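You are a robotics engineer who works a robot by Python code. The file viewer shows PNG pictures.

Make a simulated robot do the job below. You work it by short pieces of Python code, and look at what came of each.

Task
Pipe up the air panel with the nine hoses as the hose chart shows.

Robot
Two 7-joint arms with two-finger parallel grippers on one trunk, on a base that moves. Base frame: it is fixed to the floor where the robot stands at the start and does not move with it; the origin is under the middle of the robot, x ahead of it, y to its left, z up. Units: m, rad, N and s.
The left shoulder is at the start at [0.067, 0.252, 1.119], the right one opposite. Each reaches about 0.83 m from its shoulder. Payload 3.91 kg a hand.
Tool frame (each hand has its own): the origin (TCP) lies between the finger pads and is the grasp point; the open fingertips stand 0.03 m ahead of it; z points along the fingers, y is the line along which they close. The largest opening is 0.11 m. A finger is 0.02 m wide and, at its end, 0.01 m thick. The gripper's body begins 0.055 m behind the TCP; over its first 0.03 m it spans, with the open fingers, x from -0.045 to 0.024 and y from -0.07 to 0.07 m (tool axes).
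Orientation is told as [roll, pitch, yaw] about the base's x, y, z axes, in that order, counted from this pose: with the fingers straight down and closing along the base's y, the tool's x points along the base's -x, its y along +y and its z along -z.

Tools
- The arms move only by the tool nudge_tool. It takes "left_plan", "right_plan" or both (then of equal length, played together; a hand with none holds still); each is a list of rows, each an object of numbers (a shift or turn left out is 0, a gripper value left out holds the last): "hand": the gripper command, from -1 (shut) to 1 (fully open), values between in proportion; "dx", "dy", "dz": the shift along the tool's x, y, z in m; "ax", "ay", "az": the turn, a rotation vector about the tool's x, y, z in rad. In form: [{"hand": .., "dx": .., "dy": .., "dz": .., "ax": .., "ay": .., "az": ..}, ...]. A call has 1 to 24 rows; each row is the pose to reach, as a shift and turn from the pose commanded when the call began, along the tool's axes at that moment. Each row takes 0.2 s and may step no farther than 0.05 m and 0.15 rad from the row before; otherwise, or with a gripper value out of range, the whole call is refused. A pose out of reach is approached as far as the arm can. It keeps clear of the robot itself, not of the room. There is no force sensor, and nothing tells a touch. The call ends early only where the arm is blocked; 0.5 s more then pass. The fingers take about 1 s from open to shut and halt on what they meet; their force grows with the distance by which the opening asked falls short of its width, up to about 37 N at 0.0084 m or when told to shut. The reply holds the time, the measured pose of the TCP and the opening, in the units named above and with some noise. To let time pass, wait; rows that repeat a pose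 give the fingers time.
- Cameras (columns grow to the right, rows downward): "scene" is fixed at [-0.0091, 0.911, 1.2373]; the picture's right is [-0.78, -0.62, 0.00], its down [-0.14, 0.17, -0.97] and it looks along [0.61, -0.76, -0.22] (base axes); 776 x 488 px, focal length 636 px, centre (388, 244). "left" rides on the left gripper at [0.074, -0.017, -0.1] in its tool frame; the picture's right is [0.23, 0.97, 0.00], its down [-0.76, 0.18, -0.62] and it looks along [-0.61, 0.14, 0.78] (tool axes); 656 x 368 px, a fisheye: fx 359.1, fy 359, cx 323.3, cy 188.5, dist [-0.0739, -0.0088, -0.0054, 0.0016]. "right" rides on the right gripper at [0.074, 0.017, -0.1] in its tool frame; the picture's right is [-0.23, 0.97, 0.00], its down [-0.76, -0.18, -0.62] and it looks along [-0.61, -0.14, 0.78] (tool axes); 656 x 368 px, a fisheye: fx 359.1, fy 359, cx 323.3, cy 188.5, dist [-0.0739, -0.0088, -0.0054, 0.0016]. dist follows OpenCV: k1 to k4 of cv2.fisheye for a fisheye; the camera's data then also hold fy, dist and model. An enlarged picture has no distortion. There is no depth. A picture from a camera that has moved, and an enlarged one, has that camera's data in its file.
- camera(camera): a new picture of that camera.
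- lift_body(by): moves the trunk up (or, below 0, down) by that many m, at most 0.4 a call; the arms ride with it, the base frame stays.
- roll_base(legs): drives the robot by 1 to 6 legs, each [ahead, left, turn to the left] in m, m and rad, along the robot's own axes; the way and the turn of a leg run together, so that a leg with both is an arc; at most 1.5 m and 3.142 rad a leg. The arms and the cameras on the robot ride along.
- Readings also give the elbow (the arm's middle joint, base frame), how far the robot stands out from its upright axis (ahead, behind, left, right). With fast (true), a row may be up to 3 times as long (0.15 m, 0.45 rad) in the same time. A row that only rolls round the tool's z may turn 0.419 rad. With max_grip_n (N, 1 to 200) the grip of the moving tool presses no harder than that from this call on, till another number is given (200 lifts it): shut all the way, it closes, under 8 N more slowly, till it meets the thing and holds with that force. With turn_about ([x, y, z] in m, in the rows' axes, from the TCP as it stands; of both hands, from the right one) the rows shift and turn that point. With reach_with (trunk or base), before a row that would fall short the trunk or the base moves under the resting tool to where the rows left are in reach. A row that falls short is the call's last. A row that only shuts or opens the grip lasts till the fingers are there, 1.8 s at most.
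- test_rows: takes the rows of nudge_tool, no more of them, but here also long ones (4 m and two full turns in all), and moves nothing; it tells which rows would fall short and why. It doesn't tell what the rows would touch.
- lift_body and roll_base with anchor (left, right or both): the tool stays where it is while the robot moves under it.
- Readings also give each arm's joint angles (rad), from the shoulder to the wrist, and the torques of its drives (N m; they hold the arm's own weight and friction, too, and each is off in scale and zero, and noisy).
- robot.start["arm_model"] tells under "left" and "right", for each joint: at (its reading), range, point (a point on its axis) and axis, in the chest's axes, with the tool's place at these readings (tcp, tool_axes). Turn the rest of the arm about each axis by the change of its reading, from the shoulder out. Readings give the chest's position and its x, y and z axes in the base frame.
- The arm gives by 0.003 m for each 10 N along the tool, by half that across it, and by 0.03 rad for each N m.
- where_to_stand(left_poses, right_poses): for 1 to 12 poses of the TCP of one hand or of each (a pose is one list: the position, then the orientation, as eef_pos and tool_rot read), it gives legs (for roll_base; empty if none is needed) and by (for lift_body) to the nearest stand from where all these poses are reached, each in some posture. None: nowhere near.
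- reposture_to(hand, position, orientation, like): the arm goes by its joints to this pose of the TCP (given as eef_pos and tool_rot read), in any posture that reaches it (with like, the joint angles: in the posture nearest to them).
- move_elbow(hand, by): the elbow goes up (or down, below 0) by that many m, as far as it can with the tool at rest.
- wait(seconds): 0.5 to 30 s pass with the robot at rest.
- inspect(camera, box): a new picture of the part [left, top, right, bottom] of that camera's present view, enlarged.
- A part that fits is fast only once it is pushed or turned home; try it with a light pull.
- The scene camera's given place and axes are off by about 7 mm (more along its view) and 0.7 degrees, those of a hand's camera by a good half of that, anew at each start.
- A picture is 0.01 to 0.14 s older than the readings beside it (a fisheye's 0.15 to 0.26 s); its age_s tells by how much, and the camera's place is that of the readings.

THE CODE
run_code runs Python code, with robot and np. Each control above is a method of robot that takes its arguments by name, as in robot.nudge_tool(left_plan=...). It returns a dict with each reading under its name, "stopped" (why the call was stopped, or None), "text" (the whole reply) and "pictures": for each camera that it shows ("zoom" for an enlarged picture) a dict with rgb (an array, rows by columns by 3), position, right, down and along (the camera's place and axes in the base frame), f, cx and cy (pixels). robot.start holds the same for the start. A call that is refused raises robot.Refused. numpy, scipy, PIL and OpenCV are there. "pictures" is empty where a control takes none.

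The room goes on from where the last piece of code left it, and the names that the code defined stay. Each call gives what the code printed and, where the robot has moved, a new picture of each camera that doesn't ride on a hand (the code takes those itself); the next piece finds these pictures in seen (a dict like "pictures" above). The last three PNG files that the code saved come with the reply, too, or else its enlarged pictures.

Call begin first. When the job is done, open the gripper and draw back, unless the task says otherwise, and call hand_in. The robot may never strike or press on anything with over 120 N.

Request:
begin()

```text
The code runs in /workdir/runs/start0.
clock: 0.0
left_eef_pos: [0.4857, 0.2695, 1.2695]
left_tool_rot: [0.001, -0.001, 0.002]
left_gripper_width: 0.1102
left_joint angles: [2.852, 0.667, -1.749, 1.339, -1.023, 2.011, -2.4]
left_joint torques: [10.88, -3.97, 8.46, -5.18, -0.15, 0.22, 0.01]
left_elbow: [0.2686, 0.4335, 1.3143]
right_eef_pos: [0.3383, -0.1357, 1.29]
right_tool_rot: [0.0, 0.0, -0.002]
right_gripper_width: 0.1102
right_joint angles: [2.817, 0.546, -1.342, 1.71, -0.771, 2.011, -1.709]
right_joint torques: [12.1, 0.84, 4.96, -6.73, 0.12, 0.21, -0.15]
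right_elbow: [0.2811, -0.4002, 1.3302]
trunk travel left (down, up): [-0.383, 0.131]
robot x, y, heading: [0.0011, -0.0014, -0.001]
stands out: [0.539, 0.297, 0.508, 0.471]
chest position: [0.0503, 0.0001, 1.1289]
chest axes: [[0.8805, 0.0, -0.4741], [0.0, 1.0, 0.0], [0.4741, 0.0, 0.8805]]
at 0 s; pictures: scene
```

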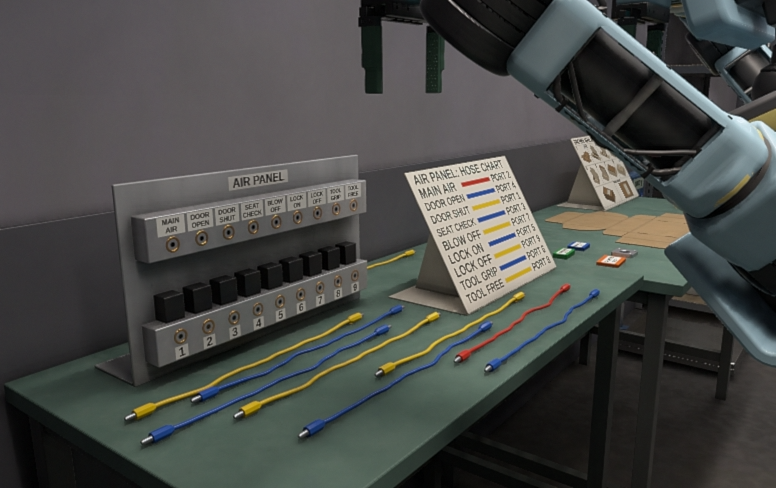

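```python
from PIL import Image
def save(p,name): Image.fromarray(np.asarray(p['rgb']).astype(np.uint8)).save(name)
r=robot.inspect(camera='scene',box=[395,145,565,320]); save(r['pictures']['zoom'],'chart.png')
r=robot.inspect(camera='scene',box=[100,140,390,390]); save(r['pictures']['zoom'],'panel.png')
print(r['text'])
print({k:(v if k!='rgb' else v.shape) for k,v in r['pictures']['zoom'].items()})
print(robot.start.keys())
print(robot.start['arm_model'])
r=robot.camera(camera='left'); save(r['pictures']['left'],'l.png')
print({k:(v if k!='rgb' else v.shape) for k,v in r['pictures']['left'].items()})
```

```text
1.95 times; it has an f, cx and cy of its own
{'position': array([-0.0091,  0.911 ,  1.2373]), 'right': array([-0.784 , -0.6207,  0.    ]), 'down': array([-0.1383,  0.1746, -0.9749]), 'along': array([ 0.6051, -0.7643, -0.2227]), 'f': 1241.3, 'cx': 667.1, 'cy': 203.0, 'age_s': 0.081, 'rgb': (488, 776, 3)}
dict_keys(['stopped', 'text', 'clock', 'left_eef_pos', 'left_tool_rot', 'left_gripper_width', 'left_joint angles', 'left_joint torques', 'left_elbow', 'right_eef_pos', 'right_tool_rot', 'right_gripper_width', 'right_joint angles', 'right_joint torques', 'right_elbow', 'trunk travel left (down, up)', 'robot x, y, heading', 'stands out', 'chest position', 'chest axes', 'pictures', 'arm_model'])
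{'left': {'at': [2.85222, 0.66724, -1.74952, 1.33919, -1.02241, 2.00992, -2.4], 'range': [[-1.15192, 2.96706], [-0.40143, 2.56563], [-2.56563, 2.56563], [0.03491, 2.51327], [-2.86234, 2.86234], [-2.00713, 2.00713], [-3.00197, 3.00197]], 'point': [[0.02, 0.182, 0.0], [0.02, 0.252, 0.0], [0.0424, 0.3138, 0.0752], [0.1049, 0.4348, 0.2665], [0.1471, 0.3981, 0.3528], [0.2278, 0.2706, 0.4973], [0.2539, 0.2706, 0.4488]], 'axis': [[0.0, -1.0, 0.0], [-0.9584, 0.0, 0.2854], [-0.2242, -0.6188, -0.7529], [0.9117, 0.1397, -0.3863], [-0.3865, 0.6104, -0.6914], [0.5941, 0.7382, 0.3196], [-0.4742, 0.0005, 0.8804]], 'slides': [False, False, False, False, False, False, False], 'tcp': [0.3179, 0.2705, 0.33], 'tool_axes': [[-0.8804, -0.0012, -0.4742], [-0.0008, 1.0, -0.001], [0.4742, -0.0005, -0.8804]]}, 'right': {'at': [2.81749, 0.54629, -1.34163, 1.70955, -0.77091, 2.00992, -1.70903], 'range': [[-1.15192, 2.96706], [-0.40143, 2.56563], [-2.56563, 2.56563], [0.03491, 2.51327], [-2.86234, 2.86234], [-2.00713, 2.00713], [-3.00197, 3.00197]], 'point': [[0.02, -0.182, 0.0], [0.02, -0.252, 0.0], [0.0472, -0.3039, 0.0809], [0.1089, -0.3999, 0.2861], [0.1078, -0.3238, 0.3552], [0.0887, -0.1366, 0.446], [0.1148, -0.1366, 0.3976]], 'axis': [[0.0, -1.0, 0.0], [0.9479, 0.0, -0.3185], [0.2721, -0.5195, 0.81], [-0.9607, -0.1941, 0.1983], [-0.0914, 0.896, 0.4346], [-0.8717, 0.139, -0.47], [0.4747, 0.0007, -0.8802]], 'slides': [False, False, False, False, False, False, False], 'tcp': [0.1789, -0.1365, 0.2787], 'tool_axes': [[-0.8802, 0.0013, -0.4747], [0.0007, 1.0, 0.0013], [0.4747, 0.0007, -0.8802]]}}
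{'position': array([0.4129, 0.2533, 1.3687]), 'right': array([-0.2274,  0.9738, -0.0011]), 'down': array([0.7615, 0.1785, 0.6231]), 'along': array([ 0.607 ,  0.1409, -0.7822]), 'f': 359.1, 'cx': 323.3, 'cy': 188.5, 'fy': 359.0, 'dist': array([-0.0739, -0.0088, -0.0054,  0.0016]), 'model': 'fisheye', 'age_s': 0.217, 'rgb': (368, 656, 3)}
at 0 s; pictures: chart.png, panel.png, l.png
```

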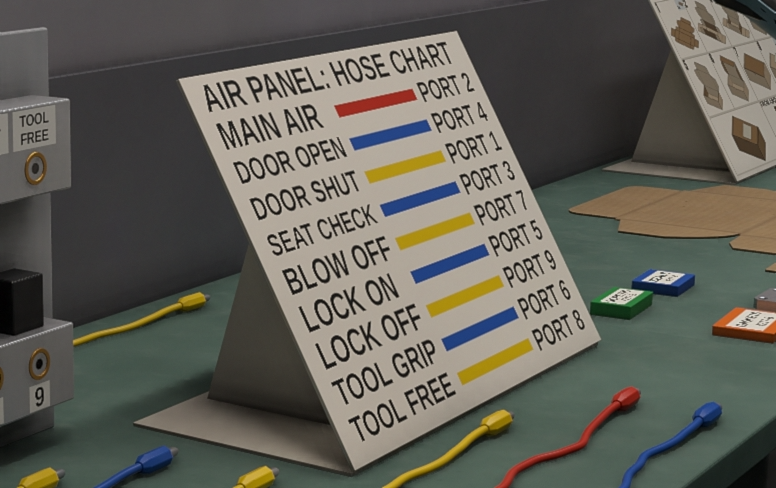

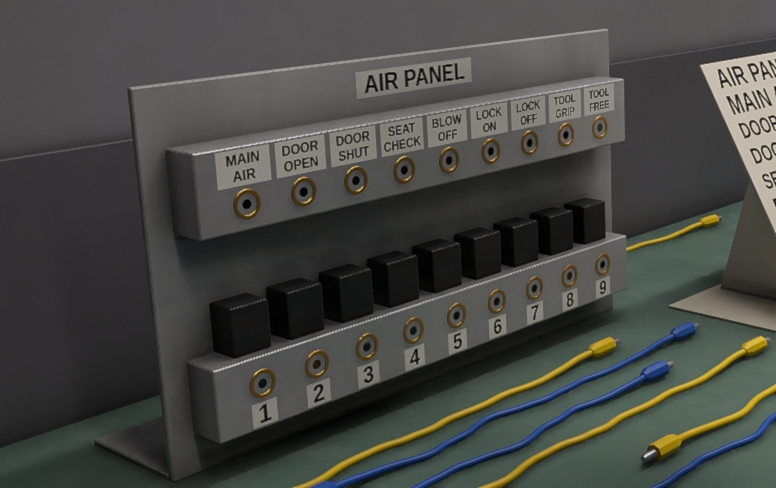

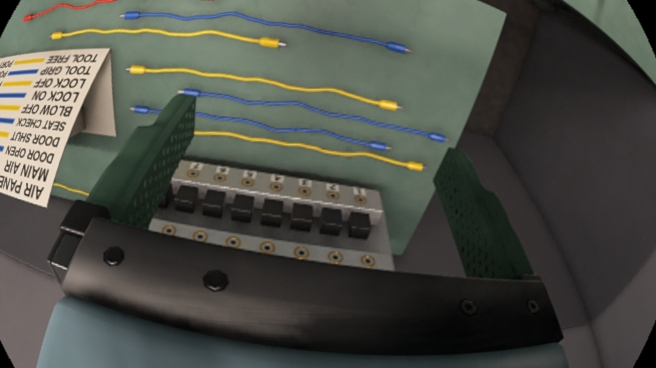

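```python
r=robot.camera(camera='right'); save(r['pictures']['right'],'r.png')
r=robot.inspect(camera='scene',box=[100,280,400,470]); save(r['pictures']['zoom'],'a.png')
r=robot.inspect(camera='scene',box=[340,230,640,420]); save(r['pictures']['zoom'],'b.png')
print(r['text'])
```

```text
2.57 times; it has an f, cx and cy of its own
at 0 s; pictures: r.png, a.png, b.png
```

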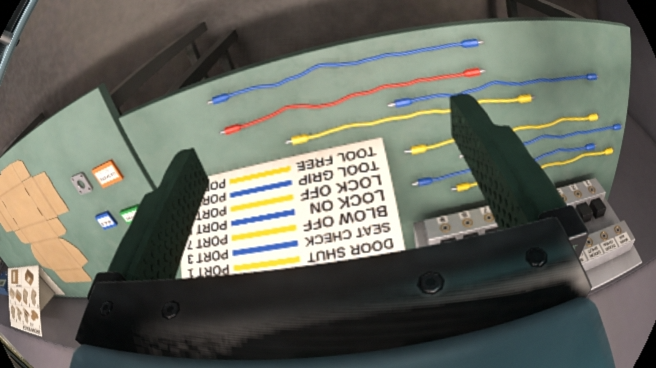

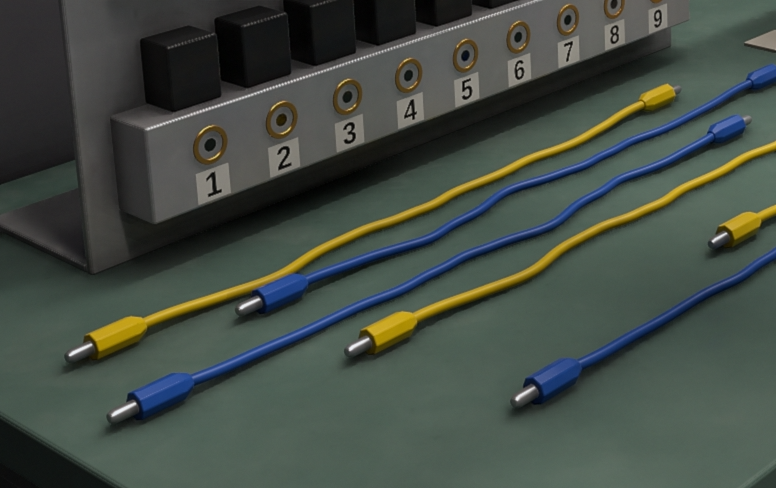

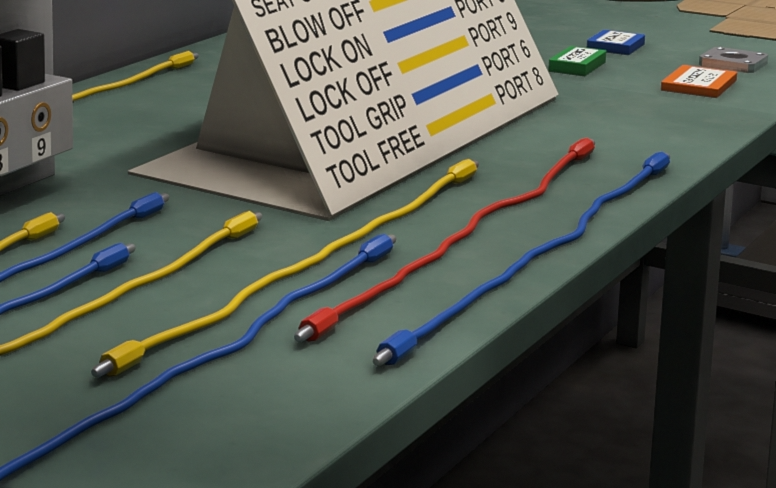

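```python
import cv2, os, pickle
from scipy.spatial.transform import Rotation as Rot
from scipy.optimize import least_squares
np.set_printoptions(precision=4,suppress=True,linewidth=150)
R0=np.diag([-1.,1,-1])
def rpy2R(r): return Rot.from_euler('xyz',r).as_matrix()@R0
def R2rpy(R): return Rot.from_matrix(R@R0.T).as_euler('xyz')
def camR(p): return np.array([p['right'],p['down'],p['along']]).T
def unproj_c(p,uv):
    uv=np.atleast_2d(np.array(uv,float))
    x=(uv[:,0]-p['cx'])/p['f']; y=(uv[:,1]-p['cy'])/p.get('fy',p['f'])
    if p.get('model')=='fisheye':
        k=p['dist']; td=np.hypot(x,y); t=td.copy()
        for _ in range(20):
            f=t*(1+k[0]*t**2+k[1]*t**4+k[2]*t**6+k[3]*t**8)-td
            d=1+3*k[0]*t**2+5*k[1]*t**4+7*k[2]*t**6+9*k[3]*t**8
            t-=f/d
        s=np.sin(t)/np.maximum(td,1e-9)
        return np.c_[x*s,y*s,np.cos(t)]
    v=np.c_[x,y,np.ones(len(x))]
    return v/np.linalg.norm(v,axis=1)[:,None]
def proj_c(p,X):
    X=np.atleast_2d(X)
    if p.get('model')=='fisheye':
        k=p['dist']; r=np.hypot(X[:,0],X[:,1]); t=np.arctan2(r,X[:,2])
        td=t*(1+k[0]*t**2+k[1]*t**4+k[2]*t**6+k[3]*t**8); s=td/np.maximum(r,1e-9)
        return np.c_[X[:,0]*s*p['f']+p['cx'],X[:,1]*s*p['fy']+p['cy']]
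    return np.c_[X[:,0]/X[:,2]*p['f']+p['cx'],X[:,1]/X[:,2]*p.get('fy',p['f'])+p['cy']]
def rays(p,uv): return unproj_c(p,uv)@camR(p).T
def proj(p,X): return proj_c(p,(np.atleast_2d(X)-p['position'])@camR(p))
def tri(obs):
    A=np.zeros((3,3));b=np.zeros(3)
    for p,uv in obs:
        d=rays(p,uv)[0]; M=np.eye(3)-np.outer(d,d); A+=M; b+=M@p['position']
    X=np.linalg.solve(A,b)
    return X,[np.linalg.norm(np.cross(X-p['position'],rays(p,uv)[0])) for p,uv in obs]
def onz(p,uv,z):
    d=rays(p,uv); return p['position']+d*((z-p['position'][2])/d[:,2])[:,None]
S=robot.start['pictures']['scene']
L=robot.camera(camera='left')['pictures']['left']; Rr=robot.camera(camera='right')['pictures']['right']
for n,s,l in [('p1',(181,337),(361,198)),('p4',(258,310),(277,186)),('p7',(320,287),(193,173)),('u1',(173,243),(368,260)),('u4',(253,227),(268,247)),('u7',(318,214),(169,230)),
  ('y1',(143,411),(416,166)),('b2',(160,434),(437,137)),('y2',(250,408),(390,105)),('b3',(314,428),(398,48)),('y2r',(431,317),(137,70))]:
    print(n,tri([(S,s),(L,l)]))
```

```text
p1 (array([0.7845, 0.4058, 0.8941]), [np.float64(0.0020825734176195612), np.float64(0.0020838428987877034)])
p4 (array([0.7866, 0.2592, 0.8975]), [np.float64(0.0040406626797269305), np.float64(0.004042144750319389)])
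p7 (array([0.7874, 0.1126, 0.9025]), [np.float64(0.004586604418084044), np.float64(0.004588436550926571)])
u1 (array([0.7842, 0.4058, 1.0362]), [np.float64(0.0005190566328917542), np.float64(0.0005236897729203565)])
u4 (array([0.7849, 0.2607, 1.0379]), [np.float64(0.0024213928503722766), np.float64(0.002423289104706628)])
u7 (array([0.7856, 0.1148, 1.0396]), [np.float64(0.0048266030867807), np.float64(0.004828247261582905)])
y1 (array([0.7346, 0.5044, 0.8314]), [np.float64(0.0031674695568524648), np.float64(0.003168047092658344)])
b2 (array([0.667 , 0.5216, 0.8284]), [np.float64(0.002581179433685843), np.float64(0.0025815770870270013)])
y2 (array([0.6261, 0.4139, 0.8342]), [np.float64(0.004542201588381094), np.float64(0.004543052496632154)])
b3 (array([0.5259, 0.3959, 0.8313]), [np.float64(0.0060469401921211165), np.float64(0.00604788031043965)])
y2r (array([ 0.638 , -0.0262,  0.8376]), [np.float64(0.00662721669828741), np.float64(0.0066288904148644155)])
at 0 s; pictures: none, as the robot has not moved
```

```python
for n,uv in dict(tFL=(290,487),tFR=(644,277),tBL=(5,385),tLeft=(110,487),chartFL=(468,314),chartFR=(555,267),chartBL=(390,296),panBL=(96,366),panFL=(134,385),y9=(408,254),
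   y1l=(143,411),y1r=(354,318),b1l=(208,394),b1r=(395,310),b2l=(160,434),b2r=(383,330),y2l=(250,408),y2r=(431,317),b3l=(314,428),b3r=(485,326),y3l=(387,368),y3r=(518,296),rl=(463,355),rr=(565,288),b4l=(493,365),b4r=(594,292)).items():
    print(n,onz(S,uv,0.826)[0])
print(tri([(S,(555,267)),(Rr,(208,174))]),tri([(S,(468,314)),(Rr,(383,138))]))
print(onz(Rr,[(117,119),(300,55),(500,20),(629,27)],0.823))
print(onz(L,[(505,13),(400,253),(55,185),(90,194)],0.823))
```

```text
tFL [0.456  0.4951 0.826 ]
tFR [ 0.4158 -0.6017  0.826 ]
tBL [0.9718 0.5814 0.826 ]
tLeft [0.6093 0.6165 0.826 ]
chartFL [ 0.6031 -0.1149  0.826 ]
chartFR [ 0.6194 -0.5575  0.826 ]
chartBL [ 0.7951 -0.1117  0.826 ]
panBL [0.933  0.4635 0.826 ]
panFL [0.8227 0.4633 0.826 ]
y9 [ 0.9901 -0.4386  0.826 ]
y1l [0.7391 0.4992 0.826 ]
y1r [0.7629 0.0413 0.826 ]
b1l [0.7127 0.4136 0.826 ]
b1r [ 0.7301 -0.0452  0.826 ]
b2l [0.667  0.5192 0.826 ]
b2r [0.6783 0.0574 0.826 ]
y2l [0.6325 0.4039 0.826 ]
y2r [ 0.65   -0.0554  0.826 ]
b3l [0.5257 0.3883 0.826 ]
b3r [ 0.543  -0.0764  0.826 ]
y3l [0.5682 0.1844 0.826 ]
y3r [ 0.5805 -0.2816  0.826 ]
rl [0.5023 0.0661 0.826 ]
rr [ 0.5257 -0.4002  0.826 ]
b4l [0.4436 0.0711 0.826 ]
b4r [ 0.4638 -0.4108  0.826 ]
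(array([ 0.5712, -0.4135,  0.8708]), [np.float64(0.013575173889114061), np.float64(0.013576527852634896)]) (array([ 0.5958, -0.0887,  0.8401]), [np.float64(0.008594486461605941), np.float64(0.008595550466320682)])
[[ 0.4352 -0.586   0.823 ]
 [ 0.4268 -0.1934  0.823 ]
 [ 0.414   0.163   0.823 ]
 [ 0.4067  0.5712  0.823 ]]
[[ 0.4038  0.561   0.823 ]
 [ 0.9843  0.5716  0.823 ]
 [ 0.9833 -0.3258  0.823 ]
 [ 0.9822 -0.1958  0.823 ]]
at 0 s; pictures: none, as the robot has not moved
```

```python
import time
rs=[robot.wait(seconds=0.5) for _ in range(6)]
for k in ['left_eef_pos','left_tool_rot','right_eef_pos','right_tool_rot','left_gripper_width','left_joint angles','left_joint torques','robot x, y, heading','chest position']:
    a=np.array([r[k] for r in rs]); print(k,a.mean(0),a.std(0))
print(rs[-1]['text'])
print(os.cpu_count())
r=robot.test_rows(left_plan=[dict(dz=0.2)])
print(r)
```

```text
left_eef_pos [0.4857 0.2695 1.2695] [0. 0. 0.]
left_tool_rot [ 0.001 -0.001  0.002] [0. 0. 0.]
right_eef_pos [ 0.3383 -0.1357  1.29  ] [0. 0. 0.]
right_tool_rot [ 0.     0.    -0.002] [0. 0. 0.]
left_gripper_width 0.1102 0.0
left_joint angles [ 2.852  0.667 -1.749  1.339 -1.023  2.011 -2.4  ] [0. 0. 0. 0. 0. 0. 0.]
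left_joint torques [10.7433 -3.765   8.6083 -5.4317 -0.1183  0.185   0.085 ] [0.2875 0.3456 0.2438 0.1838 0.0353 0.0126 0.0472]
robot x, y, heading [ 0.0011 -0.0014 -0.001 ] [0. 0. 0.]
chest position [0.0503 0.0001 1.1289] [0. 0. 0.]
clock: 3.1
left_eef_pos: [0.4857, 0.2695, 1.2695]
left_tool_rot: [0.001, -0.001, 0.002]
left_gripper_width: 0.1102
left_joint angles: [2.852, 0.667, -1.749, 1.339, -1.023, 2.011, -2.4]
left_joint torques: [10.36, -3.19, 8.54, -5.46, -0.16, 0.18, 0.03]
left_elbow: [0.2686, 0.4335, 1.3143]
right_eef_pos: [0.3383, -0.1357, 1.29]
right_tool_rot: [0.0, 0.0, -0.002]
right_gripper_width: 0.1102
right_joint angles: [2.817, 0.546, -1.342, 1.709, -0.771, 2.011, -1.709]
right_joint torques: [12.06, 0.66, 5.08, -6.73, 0.08, 0.21, -0.14]
right_elbow: [0.2811, -0.4002, 1.3302]
trunk travel left (down, up): [-0.383, 0.131]
robot x, y, heading: [0.0011, -0.0014, -0.001]
stands out: [0.539, 0.297, 0.508, 0.471]
chest position: [0.0503, 0.0001, 1.1289]
chest axes: [[0.8805, 0.0, -0.4741], [0.0, 1.0, 0.0], [0.4741, 0.0, 0.8805]]
2
{'stopped': None, 'text': 'every row is in reach', 'every row is in reach': '', 'pictures': {}}
at 3 s; pictures: scene
```

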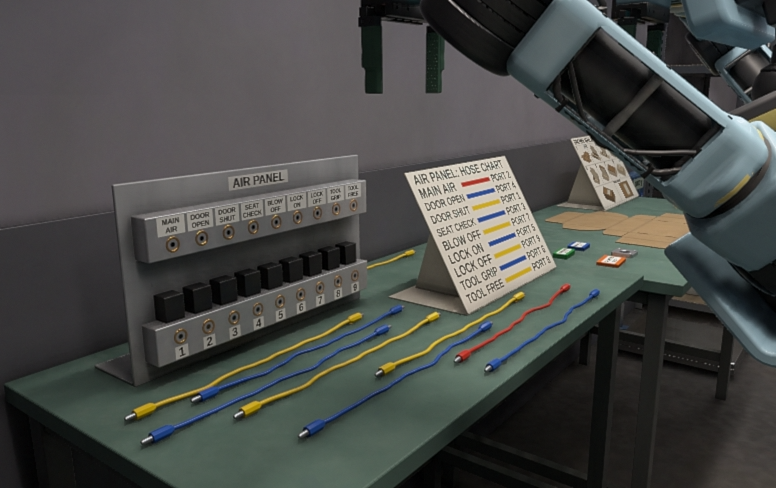

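```python
from scipy.spatial.transform import Slerp
ST={'r':rs[-1]}
def pose(h):
    r=ST['r']; return np.array(r[h+'_eef_pos'],float),rpy2R(r[h+'_tool_rot'])
def upd(r):
    if 'left_eef_pos' in r: ST['r']=r
    if r.get('stopped'): print('STOPPED:',r['stopped'])
    return r
def stat(h):
    r=ST['r']; print(h,'pos',np.array(r[h+'_eef_pos']),'rpy deg',np.degrees(r[h+'_tool_rot']).round(1),'w',r[h+'_gripper_width'],'q',np.array(r[h+'_joint angles']).round(2),'elb',np.array(r[h+'_elbow']).round(3))
def ori(pitch=0,yaw=0,roll=0): return rpy2R(np.radians([roll,pitch,yaw]))
def interp(p0,Ra,wps,step=0.04,astep=0.13):
    out=[]
    for p1,Rb in wps:
        p1=np.array(p1,float)
        rv=Rot.from_matrix(Ra.T@Rb).as_rotvec()
        n=int(max(1,np.ceil(np.linalg.norm(p1-p0)/step-1e-9),np.ceil(np.linalg.norm(rv)/astep-1e-9)))
        for i in range(1,n+1):
            out.append((p0+(p1-p0)*i/n,Ra@Rot.from_rotvec(rv*i/n).as_matrix()))
        p0,Ra=p1,Rb
    return out
def torows(p0,Ra,ps,hand=None):
    rows=[]
    for p,R in ps:
        d=Ra.T@(p-p0); a=Rot.from_matrix(Ra.T@R).as_rotvec()
        row=dict(dx=float(d[0]),dy=float(d[1]),dz=float(d[2]),ax=float(a[0]),ay=float(a[1]),az=float(a[2]))
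        if hand is not None: row['hand']=float(hand)
        rows.append(row)
    return rows
def go(h,wps,step=0.04,astep=0.13,hand=None,verbose=True,**kw):
    p0,Ra=pose(h)
    ps=interp(p0,Ra,wps,step,astep)
    while ps:
        ch,ps=ps[:20],ps[20:]
        r=upd(getattr(robot,'nudge_tool')(**{h+'_plan':torows(p0,Ra,ch,hand)},**kw))
        pm,Rm=pose(h)
        e=np.linalg.norm(pm-ch[-1][0]); ea=np.linalg.norm(Rot.from_matrix(Rm.T@ch[-1][1]).as_rotvec())
        if r.get('stopped') or e>0.008 or ea>0.05:
            print('DEVIATION',e,ea); print(r['text']); return False
        p0,Ra=ch[-1]
    if verbose: stat(h)
    return True
def test(h,wps):
    p0,Ra=pose(h)
    ps=interp(p0,Ra,wps,0.3,0.7)
    return robot.test_rows(**{h+'_plan':torows(p0,Ra,ps)})['text']
def grip(h,w,n=1,**kw):
    v=-1 if w<=0 else min(1,2*w/0.11-1)
    r=upd(robot.nudge_tool(**{h+'_plan':[dict(hand=float(v))]*n},**kw)); return r[h+'_gripper_width']
def shot(h,box=None,name=None):
    if box is None: p=robot.camera(camera=h)['pictures'][h]
    else: p=robot.inspect(camera=h,box=[float(b) for b in box])['pictures']['zoom']
    p=dict(p); p['cam']=h
    if h!='scene': p['tp'],p['tR']=pose(h)
    if name: save(p,name)
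    return p
print(test('right',[((0.66,-0.2,1.29),ori(-20))]))
print(test('left',[((0.58,0.21,1.1),ori(-35))]))
```

```text
every row is in reach
every row is in reach
at 3 s; pictures: scene
```

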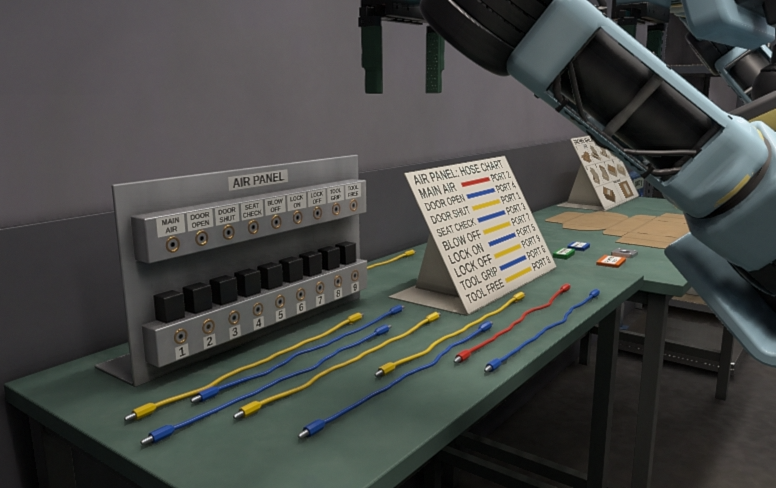

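```python
go('right',[((0.66,-0.2,1.29),ori(-20))])
pr=shot('right',name='r.png')
go('left',[((0.58,0.21,1.1),ori(-35))])
pl=shot('left',name='l.png')
```

```text
right pos [ 0.6599 -0.202   1.2891] rpy deg [  0.3 -19.9   0.3] w 0.1102 q [ 2.65  0.17 -1.56  0.51 -1.49  1.8  -2.79] elb [ 0.344 -0.278  1.303]
left pos [0.5804 0.2103 1.0993] rpy deg [ -0.2 -34.8   0. ] w 0.1102 q [ 2.56  0.78 -1.78  1.87 -1.74  1.31 -2.02] elb [0.299 0.464 1.233]
at 7 s; pictures: scene, r.png, l.png
```

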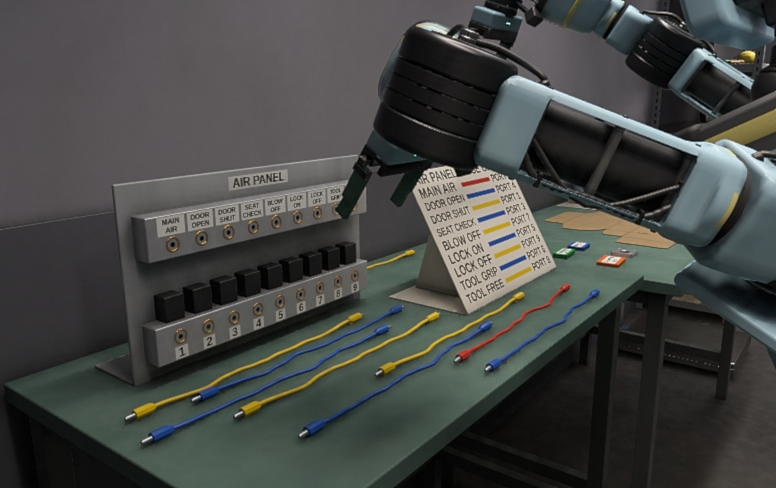

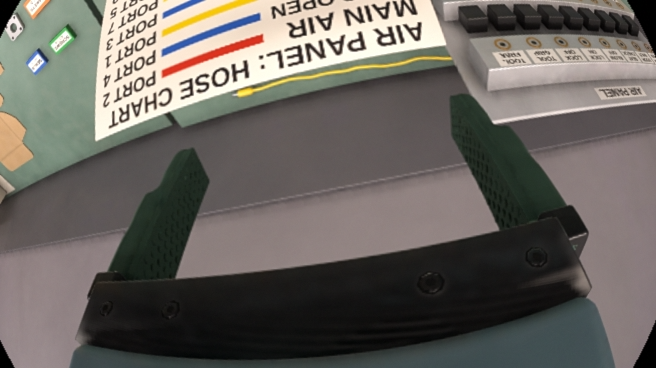

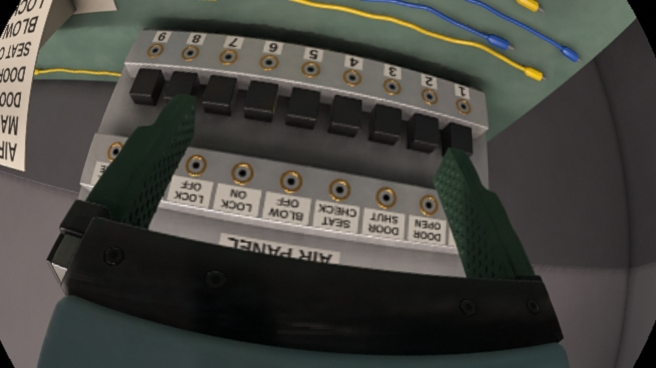

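```python
z=shot('left',[235,150,345,212],'a.png'); print({k:v for k,v in z.items() if k!='rgb'},z['rgb'].shape)
z=shot('left',[255,40,365,102],'b.png')
z=shot('left',[470,20,590,88],'c.png')
print({k:v for k,v in pl.items() if k!='rgb'})
```

```text
{'position': array([0.464 , 0.1945, 1.1398]), 'right': array([-0.1833,  0.9741, -0.1323]), 'down': array([0.2711, 0.1794, 0.9457]), 'along': array([ 0.9449,  0.1375, -0.297 ]), 'f': 2088.6, 'cx': 528.9, 'cy': 372.6, 'age_s': 0.211, 'cam': 'left', 'tp': array([0.5804, 0.2103, 1.0993]), 'tR': array([[-0.8208,  0.0017,  0.5712],
       [-0.    ,  1.    , -0.003 ],
       [-0.5712, -0.0025, -0.8208]])} (656, 656, 3)
{'position': array([0.464 , 0.1945, 1.1398]), 'right': array([-0.1833,  0.9741, -0.1323]), 'down': array([0.2711, 0.1794, 0.9457]), 'along': array([ 0.9449,  0.1375, -0.297 ]), 'f': 359.1, 'cx': 323.3, 'cy': 188.5, 'fy': 359.0, 'dist': array([-0.0739, -0.0088, -0.0054,  0.0016]), 'model': 'fisheye', 'age_s': 0.211, 'cam': 'left', 'tp': array([0.5804, 0.2103, 1.0993]), 'tR': array([[-0.8208,  0.0017,  0.5712],
       [-0.    ,  1.    , -0.003 ],
       [-0.5712, -0.0025, -0.8208]])}
at 7 s; pictures: a.png, b.png, c.png
```

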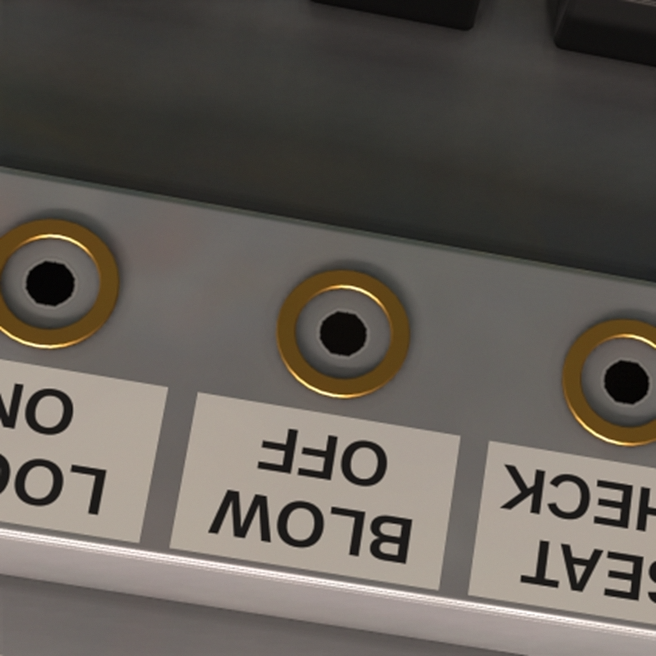

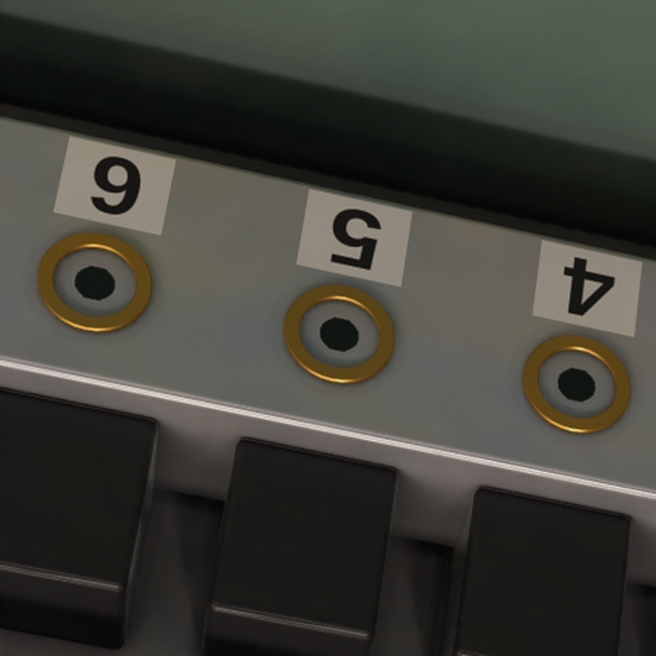

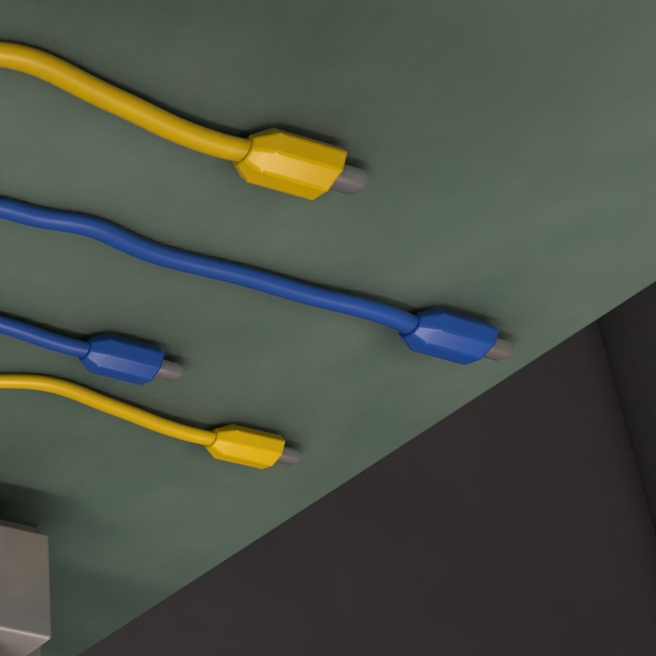

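```python
from scipy import ndimage as ndi
FE=dict(f=359.1,fy=359.0,cx=323.3,cy=188.5,dist=np.array([-0.0739,-0.0088,-0.0054,0.0016]),model='fisheye')
NOM={}
for h,p in (('left',pl),('right',pr)):
    NOM[h]=(p['tR'].T@(p['position']-p['tp']),p['tR'].T@camR(p)); print(NOM[h])
CAL={'left':np.zeros(6),'right':np.zeros(6),'scene':np.zeros(6)}
def fecam(h):
    if h=='scene': return {k:v for k,v in S.items() if k!='rgb'}|{'cam':'scene'}
    tp,tR=pose(h); C=tR@NOM[h][1]
    return dict(FE,position=tp+tR@NOM[h][0],right=C[:,0],down=C[:,1],along=C[:,2],tp=tp,tR=tR,cam=h)
def cor(p,c=None):
    h=p['cam']; c=CAL[h] if c is None else c
    B=np.eye(3) if h=='scene' else p['tR']
    C=B@Rot.from_rotvec(c[3:6]).as_matrix()@B.T@camR(p)
    q=dict(p); q.update(position=p['position']+B@c[:3],right=C[:,0],down=C[:,1],along=C[:,2]); return q
def zoom_at(h,X,half=55,name=None):
    uv=proj(cor(fecam(h)),X)[0]
    W,H=(776,488) if h=='scene' else (656,368)
    hw,hh=(half*776/488,half) if h=='scene' else (half,half)
    u=np.clip(uv[0],hw,W-hw); v=np.clip(uv[1],hh,H-hh)
    return shot(h,[u-hw,v-hh,u+hw,v+hh],name)
PORT={}
for i in range(9):
    PORT['L%d'%(i+1)]=np.array([0.786,0.406-0.0487*i,0.897]); PORT['U%d'%(i+1)]=np.array([0.786,0.406-0.0487*i,1.038])
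def find_port(p,X,tol=0.015):
    q=cor(p); uv=proj(q,X)[0]; dist=(X-q['position'])@q['along']; s=q['f']/dist
    img=np.asarray(p['rgb']).astype(float); H,W=img.shape[:2]
    rr=int(s*(0.014+tol))
    if not(0.012*s<uv[0]<W-0.012*s and 0.012*s<uv[1]<H-0.012*s): return None
    x0,y0=max(0,int(uv[0])-rr),max(0,int(uv[1])-rr)
    c=img[y0:int(uv[1])+rr,x0:int(uv[0])+rr]
    c=ndi.gaussian_filter(c,(0.7,0.7,0))
    br=(c[...,0]>1.55*c[...,2])&(c[...,0]>c[...,1]*1.1)&(c[...,0]>45)
    br=ndi.binary_closing(br,iterations=max(1,int(s*0.0008)))
    inner=ndi.binary_fill_holes(br)&~br
    lab,n=ndi.label(inner); best=None
    for k in range(1,n+1):
        m=lab==k; a=m.sum()/s**2
        if not 5e-5<a<3.2e-4: continue
        g=c.mean(2); me=ndi.binary_erosion(m,iterations=max(1,int(s*0.0007)))
        if me.sum()<20: continue
        lo,hi=np.percentile(g[me],8),np.percentile(g[me],75)
        if hi-lo<15: continue
        d=me&(g<(lo+hi)/2); l2,n2=ndi.label(d)
        if n2==0: continue
        d=l2==(1+np.argmax(ndi.sum(d,l2,range(1,n2+1))))
        if not 1.5e-5<d.sum()/s**2<8e-5: continue
        w=np.clip((hi-g)/(hi-lo),0,1); w=np.clip((w-0.25)*2,0,1)*ndi.binary_dilation(d,iterations=2)
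        cy,cx=ndi.center_of_mass(w); my,mx=ndi.center_of_mass(m)
        if np.hypot(cx-mx,cy-my)>0.0025*s: continue
        e=np.hypot(cx+x0-uv[0],cy+y0-uv[1])
        if e<tol*s and(best is None or e<best[0]): best=(e,np.array([cx+x0+0.5,cy+y0+0.5]))
    return None if best is None else best[1]
OBS=[]
def collect(h,keys,half=70):
    vid=len(set(o[3] for o in OBS)); got=[]
    for k in keys:
        if k in got: continue
        uv=proj(cor(fecam(h)),PORT[k])[0]
        if h!='scene' and not(60<uv[0]<600 and 15<uv[1]<270): continue
        z=zoom_at(h,PORT[k],half)
        for kk,X in PORT.items():
            if kk in got: continue
            uv=find_port(z,X)
            if uv is not None: OBS.append(({a:b for a,b in z.items() if a!='rgb'},kk,uv,vid)); got.append(kk)
    return got
t=time.time()
print(collect('left',['L2','L5','L8','U3','U5','U7']),time.time()-t)
print(collect('scene',['L2','L5','L8','U2','U5'],42),time.time()-t)
for p,k,uv,v in OBS: print(k,p['cam'],round(p['f']),(uv-proj(p,PORT[k])[0]).round(1))
```

```text
(array([ 0.0724, -0.0161, -0.0997]), array([[ 0.226 , -0.7627, -0.6059],
       [ 0.9741,  0.1775,  0.1398],
       [ 0.001 , -0.6219,  0.7831]]))
(array([ 0.0741,  0.0184, -0.1011]), array([[-0.2295, -0.7609, -0.607 ],
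       [ 0.9733, -0.1782, -0.1444],
       [ 0.0016, -0.6239,  0.7815]]))
['L1', 'L2', 'L3', 'L4', 'L5', 'L6', 'L7', 'L8', 'L9', 'U2', 'U3', 'U4', 'U5', 'U6', 'U7'] 6.040991306304932
['L1', 'L2', 'L3', 'L4', 'L5', 'L6', 'L7', 'L8', 'U1', 'U2', 'U3', 'U4', 'U5', 'U6', 'U7'] 8.491397142410278
L1 left 1262 [-17.3  10.7]
L2 left 1262 [-16.7  14.3]
L3 left 1262 [-15.1  17.9]
L4 left 1383 [-13.9  24.5]
L5 left 1383 [-10.3  29.2]
L6 left 1383 [-5.5 34.6]
L7 left 1092 [ 0.5 31.6]
L8 left 1092 [ 6.5 36.6]
L9 left 1092 [13.7 41.6]
U2 left 1546 [-16.9 -11.7]
U3 left 1546 [-13.7  -8.5]
U4 left 1546 [-9.1 -5. ]
U5 left 1600 [-3.1 -1.3]
U6 left 1600 [5.3 3.2]
U7 left 1316 [12.7  6.6]
L1 scene 3694 [10.5 13.2]
L2 scene 3694 [13.5  8.6]
L3 scene 3694 [12.5  4.8]
L4 scene 3694 [12.7  1.2]
L5 scene 3694 [12.9 -1.9]
L6 scene 3694 [12.4 -4.9]
L7 scene 3694 [12.1 -7.4]
L8 scene 3694 [ 11.3 -10. ]
U1 scene 3694 [ 5.6 19.1]
U2 scene 3694 [ 7.3 15.1]
U3 scene 3694 [ 8.5 11.4]
U4 scene 3694 [9.2 8.1]
U5 scene 3694 [9.5 5.1]
U6 scene 3694 [9.5 2.3]
U7 scene 3694 [ 9.2 -0.2]
at 7 s; pictures: 036_zoom.png, 037_zoom.png, 038_zoom.png
```

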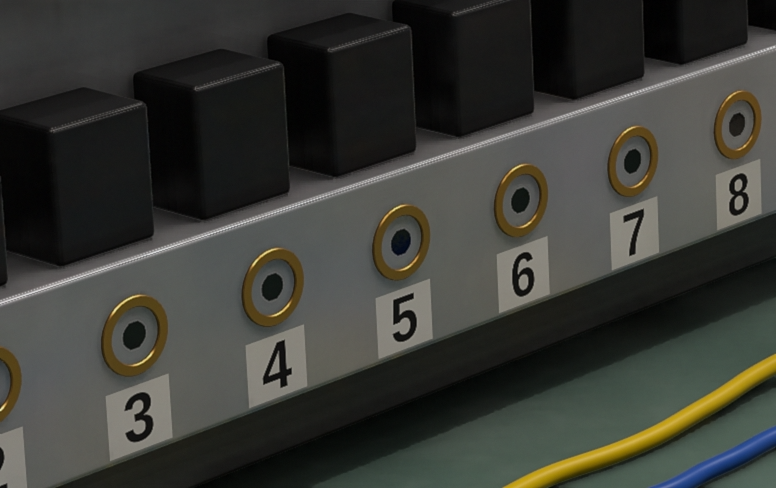

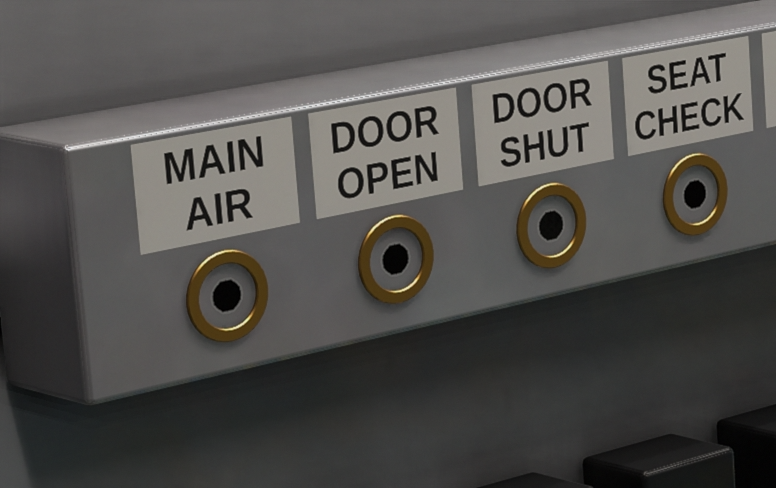

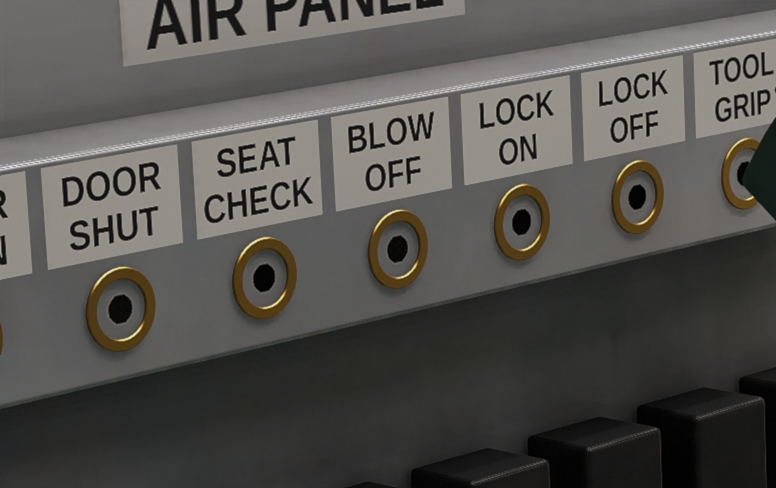

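```python
go('right',[((0.45,-0.3,1.25),ori(-20))])
views=[((0.66,0.33,1.0),ori(-35)),((0.68,0.25,0.95),ori(-35)),((0.66,0.17,1.0),ori(-50,0,0)),((0.62,0.32,1.05),ori(-30,-30)),((0.62,0.15,1.05),ori(-30,25)),((0.68,0.3,1.1),ori(-15,0,0))]
for v in views:
    tx=test('left',[v])
    if 'every row' not in tx: print(tx); continue
    if not go('left',[v]): break
    print(collect('left',['L1','L3','L5','L7','L9','U1','U3','U5','U7','U9']))
    p=OBS[-1][0]; print(p['tR'].T@(p['position']-p['tp']))
pl=shot('left',name='l.png')
```

```text
right pos [ 0.449  -0.2983  1.2513] rpy deg [  0.1 -20.   -0.3] w 0.1102 q [ 2.75  0.96 -1.46  1.8  -1.28  1.9  -2.23] elb [ 0.234 -0.504  1.258]
left pos [0.6609 0.3301 1.0017] rpy deg [  0.2 -35.   -0.3] w 0.1102 q [ 2.35  0.9  -1.87  1.58 -1.81  1.03 -2.36] elb [0.292 0.494 1.175]
['L1', 'L2', 'L3', 'L4', 'L5', 'L6']
[ 0.0728 -0.0148 -0.0999]
left pos [0.6808 0.2504 0.9486] rpy deg [ -0.2 -35.4   0.6] w 0.1102 q [ 2.26  0.7  -1.9   1.53 -1.93  0.98 -2.13] elb [0.336 0.443 1.161]
['L3', 'L5', 'L8']
[ 0.0724 -0.0163 -0.1016]
left pos [0.6587 0.1699 1.0012] rpy deg [ -0.3 -49.8   0.1] w 0.1102 q [ 2.31  0.63 -1.88  1.76 -2.28  1.07 -1.73] elb [0.349 0.426 1.181]
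['L1', 'L2', 'L3', 'L4', 'L5', 'L7', 'L8', 'L9', 'U1', 'U4', 'U5', 'U7']
[ 0.0729 -0.0171 -0.1002]
left hand would fall short: row 1 (row 1: joint 7 at its end (1 is at the shoulder); short by 0.008 m and 0.035 rad; another posture of the arm reaches the last pose; with reach_with the robot looks for a place from which the rows are in reach)
left pos [0.6196 0.149  1.0491] rpy deg [  0.3 -30.2  24.8] w 0.1102 q [ 2.4   0.44 -1.76  1.56 -1.79  1.51 -1.59] elb [0.365 0.368 1.216]
['L1', 'L2', 'L3', 'L4', 'L5', 'L6', 'L7', 'L8', 'L9', 'U3', 'U4', 'U5', 'U6']
[ 0.0717 -0.0176 -0.0997]
left pos [0.6815 0.2999 1.1009] rpy deg [ -0.5 -15.   -0.2] w 0.1102 q [ 2.38  0.57 -1.64  1.01 -1.5   1.56 -2.7 ] elb [0.346 0.403 1.21 ]
['L2', 'L3', 'L4', 'L5', 'L8', 'L9', 'U1', 'U3', 'U5']
[ 0.0741 -0.0174 -0.1002]
at 16 s; pictures: scene, l.png
```

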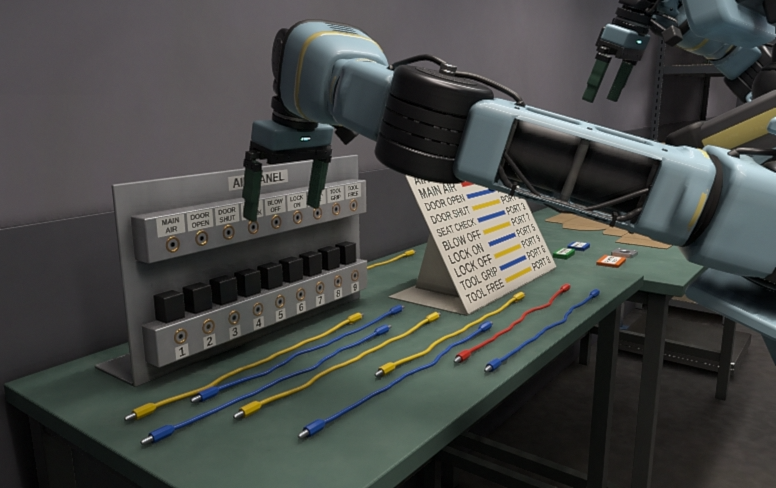

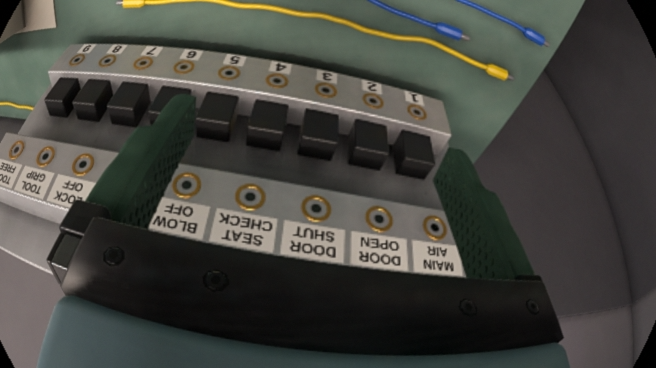

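```python
def grid(g):
    o=g[:3]; yaw,s,hgt,dxu,dyu=g[3:8]
    ey=np.array([-np.sin(yaw),np.cos(yaw),0]); ex=np.array([np.cos(yaw),np.sin(yaw),0])
    P={}
    for i in range(9):
        P['L%d'%(i+1)]=o-ey*s*(i-4); P['U%d'%(i+1)]=o-ey*s*(i-4)+np.array([0,0,hgt])+dxu*ex+dyu*ey
    return P
G=np.array([0.786,0.211,0.897,0,0.0487,0.141,0,0])
def ba(obs,show=True):
    def f(x):
        P=grid(x[:8]); c={'left':x[8:14],'right':x[14:20],'scene':x[20:26]}; res=[]
        for p,k,uv,v in obs:
            q=cor(p,c[p['cam']]); res+=list((proj(q,P[k])[0]-uv)/q['f']/0.001)
        for h,sp,sa in(('left',.004,.007),('right',.004,.007),('scene',.007,.012)): res+=list(c[h][:3]/sp)+list(c[h][3:]/sa)
        return np.array(res)
    s=least_squares(f,np.r_[G,CAL['left'],CAL['right'],CAL['scene']],x_scale=0.001)
    r=f(s.x)[:2*len(obs)].reshape(-1,2)
    if show:
        for v in sorted(set(o[3] for o in obs)):
            m=np.array([o[3]==v for o in obs]); print(v,obs[np.argmax(m)][0]['cam'],m.sum(),'mean mrad',r[m].mean(0).round(2),'sd',r[m].std(0).round(2))
    sd=np.sqrt(np.diag(np.linalg.inv(s.jac.T@s.jac)))
    return s.x,sd
x,sd=ba(OBS); print(x[:8],x[8:14],x[20:26],sep='\n'); print(sd)
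```

```text
0 left 15 mean mrad [ 4.18 -2.55] sd [1.85 1.98]
1 scene 15 mean mrad [-0.01  0.01] sd [0.53 0.46]
2 left 6 mean mrad [ 0.55 -1.53] sd [1.21 0.38]
3 left 3 mean mrad [ 4.28 -2.  ] sd [7.63 1.95]
4 left 12 mean mrad [-2.06  1.86] sd [3.71 2.6 ]
5 left 13 mean mrad [-1.73  3.2 ] sd [2.74 4.88]
6 left 9 mean mrad [-2.08 -0.67] sd [5.63 9.38]
[ 0.799   0.2037  0.8906  0.0196  0.0498  0.1387  0.0043 -0.0002]
[-0.0007 -0.0143 -0.0027 -0.014   0.0131 -0.001 ]
[ 0.016  -0.007   0.0084  0.0068  0.0119  0.0027]
[0.0002 0.0004 0.0004 0.001  0.     0.0001 0.0002 0.0001 0.0005 0.0005 0.0004 0.0006 0.0008 0.0007 0.004  0.004  0.004  0.007  0.007  0.007  0.0045
 0.0028 0.0043 0.0023 0.0047 0.0038]
at 16 s; pictures: none, as the robot has not moved
```

```python
P=grid(x[:8]); c={'left':x[8:14],'right':x[14:20],'scene':x[20:26]}
for p,k,uv,v in OBS:
    if v in (0,3,6,4):
        q=cor(p,c[p['cam']]); print(v,k,round(p['f']),round(p['cx']),round(p['cy']),p['position'],p['along'],uv.round(0),((proj(q,P[k])[0]-uv)/q['f']*1000).round(1))
```

```text
0 L1 1262 -144 737 [0.464  0.1945 1.1398] [ 0.9449  0.1375 -0.297 ] [397. 423.] [ 3.4 -1.6]
0 L2 1262 -144 737 [0.464  0.1945 1.1398] [ 0.9449  0.1375 -0.297 ] [257. 393.] [ 4.4 -1.9]
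0 L3 1262 -144 737 [0.464  0.1945 1.1398] [ 0.9449  0.1375 -0.297 ] [113. 363.] [ 4.9 -2.2]
0 L4 1383 372 844 [0.464  0.1945 1.1398] [ 0.9449  0.1375 -0.297 ] [490. 400.] [ 5.1 -3. ]
0 L5 1383 372 844 [0.464  0.1945 1.1398] [ 0.9449  0.1375 -0.297 ] [323. 365.] [ 5.  -3.4]
0 L6 1383 372 844 [0.464  0.1945 1.1398] [ 0.9449  0.1375 -0.297 ] [151. 328.] [ 4.5 -4.2]
0 L7 1092 852 798 [0.464  0.1945 1.1398] [ 0.9449  0.1375 -0.297 ] [538. 361.] [ 3.4 -4.8]
0 L8 1092 852 798 [0.464  0.1945 1.1398] [ 0.9449  0.1375 -0.297 ] [393. 331.] [ 1.7 -5.9]
0 L9 1092 852 798 [0.464  0.1945 1.1398] [ 0.9449  0.1375 -0.297 ] [244. 299.] [-0.4 -6.7]
0 U2 1546 16 272 [0.464  0.1945 1.1398] [ 0.9449  0.1375 -0.297 ] [489. 348.] [ 2.2 -1.6]
0 U3 1546 16 272 [0.464  0.1945 1.1398] [ 0.9449  0.1375 -0.297 ] [292. 314.] [ 3.8 -1.2]
0 U4 1546 16 272 [0.464  0.1945 1.1398] [ 0.9449  0.1375 -0.297 ] [ 89. 279.] [ 5.2 -0.9]
0 U5 1600 477 359 [0.464  0.1945 1.1398] [ 0.9449  0.1375 -0.297 ] [335. 329.] [ 6.2 -0.5]
0 U6 1600 477 359 [0.464  0.1945 1.1398] [ 0.9449  0.1375 -0.297 ] [110. 291.] [ 6.6 -0.3]
0 U7 1316 879 439 [0.464  0.1945 1.1398] [ 0.9449  0.1375 -0.297 ] [387. 350.] [ 6.6 -0.1]
3 L3 1547 38 430 [0.5631 0.2333 0.9896] [ 0.9462  0.1457 -0.2889] [296. 328.] [10.6 -0.3]
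3 L5 1473 688 558 [0.5631 0.2333 0.9896] [ 0.9462  0.1457 -0.2889] [381. 357.] [ 8.7 -1. ]
3 L8 845 989 580 [0.5631 0.2333 0.9896] [ 0.9462  0.1457 -0.2889] [275. 365.] [-6.5 -4.7]
4 L1 697 -341 535 [0.5351 0.1531 1.0101] [ 0.9892  0.1405 -0.0404] [202. 378.] [-6.5  2.8]
4 L2 697 -341 535 [0.5351 0.1531 1.0101] [ 0.9892  0.1405 -0.0404] [ 99. 354.] [-3.6  3.1]
4 L3 1044 -260 689 [0.5351 0.1531 1.0101] [ 0.9892  0.1405 -0.0404] [237. 382.] [-1.5  3.2]
4 L4 1044 -260 689 [0.5351 0.1531 1.0101] [ 0.9892  0.1405 -0.0404] [ 68. 339.] [0.6 7.2]
4 L5 1319 97 836 [0.5351 0.1531 1.0101] [ 0.9892  0.1405 -0.0404] [289. 347.] [3.1 3.7]
4 L7 1278 647 830 [0.5351 0.1531 1.0101] [ 0.9892  0.1405 -0.0404] [378. 254.] [-0.2  1.9]
4 L8 1278 647 830 [0.5351 0.1531 1.0101] [ 0.9892  0.1405 -0.0404] [134. 198.] [-2.3  0.7]
4 L9 824 929 732 [0.5351 0.1531 1.0101] [ 0.9892  0.1405 -0.0404] [433. 287.] [-5.6 -0.3]
4 U1 749 -323 56 [0.5351 0.1531 1.0101] [ 0.9892  0.1405 -0.0404] [210. 230.] [-10.3  -3.9]
4 U4 1198 -223 15 [0.5351 0.1531 1.0101] [ 0.9892  0.1405 -0.0404] [ 59. 199.] [-1.1 -0. ]
4 U5 1554 228 51 [0.5351 0.1531 1.0101] [ 0.9892  0.1405 -0.0404] [325. 245.] [0.7 1. ]
4 U7 1368 825 170 [0.5351 0.1531 1.0101] [ 0.9892  0.1405 -0.0404] [406. 257.] [2. 3.]
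6 L2 1351 -89 715 [0.5839 0.2836 1.1786] [ 0.7886  0.132  -0.6005] [106. 376.] [-3.5 -6.7]
6 L3 1427 331 813 [0.5839 0.2836 1.1786] [ 0.7886  0.132  -0.6005] [343. 412.] [-5.  -4.7]
6 L4 1427 331 813 [0.5839 0.2836 1.1786] [ 0.7886  0.132  -0.6005] [140. 369.] [-4.8 -3.3]
6 L5 1216 746 822 [0.5839 0.2836 1.1786] [ 0.7886  0.132  -0.6005] [403. 401.] [-3.9  1.8]
6 L8 816 930 730 [0.5839 0.2836 1.1786] [ 0.7886  0.132  -0.6005] [301. 359.] [ 4.8 13. ]
6 L9 816 930 730 [0.5839 0.2836 1.1786] [ 0.7886  0.132  -0.6005] [155. 326.] [10.8 18. ]
6 U1 1375 -165 173 [0.5839 0.2836 1.1786] [ 0.7886  0.132  -0.6005] [283. 332.] [ -3.5 -11.7]
6 U3 1615 399 273 [0.5839 0.2836 1.1786] [ 0.7886  0.132  -0.6005] [369. 364.] [-7.7 -8.5]
6 U5 1240 939 390 [0.5839 0.2836 1.1786] [ 0.7886  0.132  -0.6005] [438. 378.] [-6.  -3.9]
at 16 s; pictures: none, as the robot has not moved
```

```python
def ba2(obs,sp=0.001,sa=0.004,show=True,fixs=None):
    vs=sorted(set(o[3] for o in obs if o[0]['cam']!='scene')); vi={v:i for i,v in enumerate(vs)}
    def f(x):
        P=grid(x[:8]); c={'left':x[8:14],'right':x[14:20],'scene':x[20:26]}; res=[]
        for p,k,uv,v in obs:
            cc=c[p['cam']]+(x[26+6*vi[v]:32+6*vi[v]] if v in vi else 0)
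            q=cor(p,cc); res+=list((proj(q,P[k])[0]-uv)/q['f']/0.0004)
        for h,a,b in(('left',.004,.007),('right',.004,.007),('scene',.007,.012)): res+=list(c[h][:3]/a)+list(c[h][3:]/b)
        res+=list((x[26:].reshape(-1,6)/np.array([sp]*3+[sa]*3)).ravel())
        return np.array(res)
    s=least_squares(f,np.r_[G,CAL['left'],CAL['right'],CAL['scene'],np.zeros(6*len(vs))],x_scale=0.001)
    r=f(s.x)[:2*len(obs)].reshape(-1,2)*0.4
    if show:
        for v in sorted(set(o[3] for o in obs)):
            m=np.array([o[3]==v for o in obs]); print(v,obs[np.argmax(m)][0]['cam'],m.sum(),'sd',r[m].std(0).round(2),(s.x[26+6*vi[v]:32+6*vi[v]]*1000).round(1) if v in vi else '')
    sd=np.sqrt(np.diag(np.linalg.inv(s.jac.T@s.jac)))
    return s.x,sd
x,sd=ba2(OBS,0.01,0.03); print(x[:8],x[8:14],x[20:26],sep='\n')
```

```text
0 left 15 sd [0.09 0.11] [ 0.6  1.7 -2.6 -5.2  7.3  1. ]
1 scene 15 sd [0.12 0.02] 
2 left 6 sd [0.13 0.2 ] [ 0.1  0.9  0.9 -4.7  1.3 -0.4]
3 left 3 sd [0.01 0.04] [ 0.8  2.3 -0.5 -3.2  1.1  3.2]
4 left 12 sd [0.54 1.06] [ 0.9 -0.6 -0.2 -4.8 -2.7  2.2]
5 left 13 sd [0.09 0.11] [  1.5   1.3   0.1   6.8 -11.9   4.3]
6 left 9 sd [0.21 0.53] [  4.8 -12.2   2.6 -24.3 -16.4 -32.3]
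[ 0.8051  0.2144  0.8886  0.028   0.0503  0.141  -0.      0.    ]
[ 0.0014 -0.001   0.0001 -0.0019 -0.0012 -0.0012]
[ 0.0044  0.0035  0.0021  0.0106 -0.0011  0.0096]
at 16 s; pictures: none, as the robot has not moved
```

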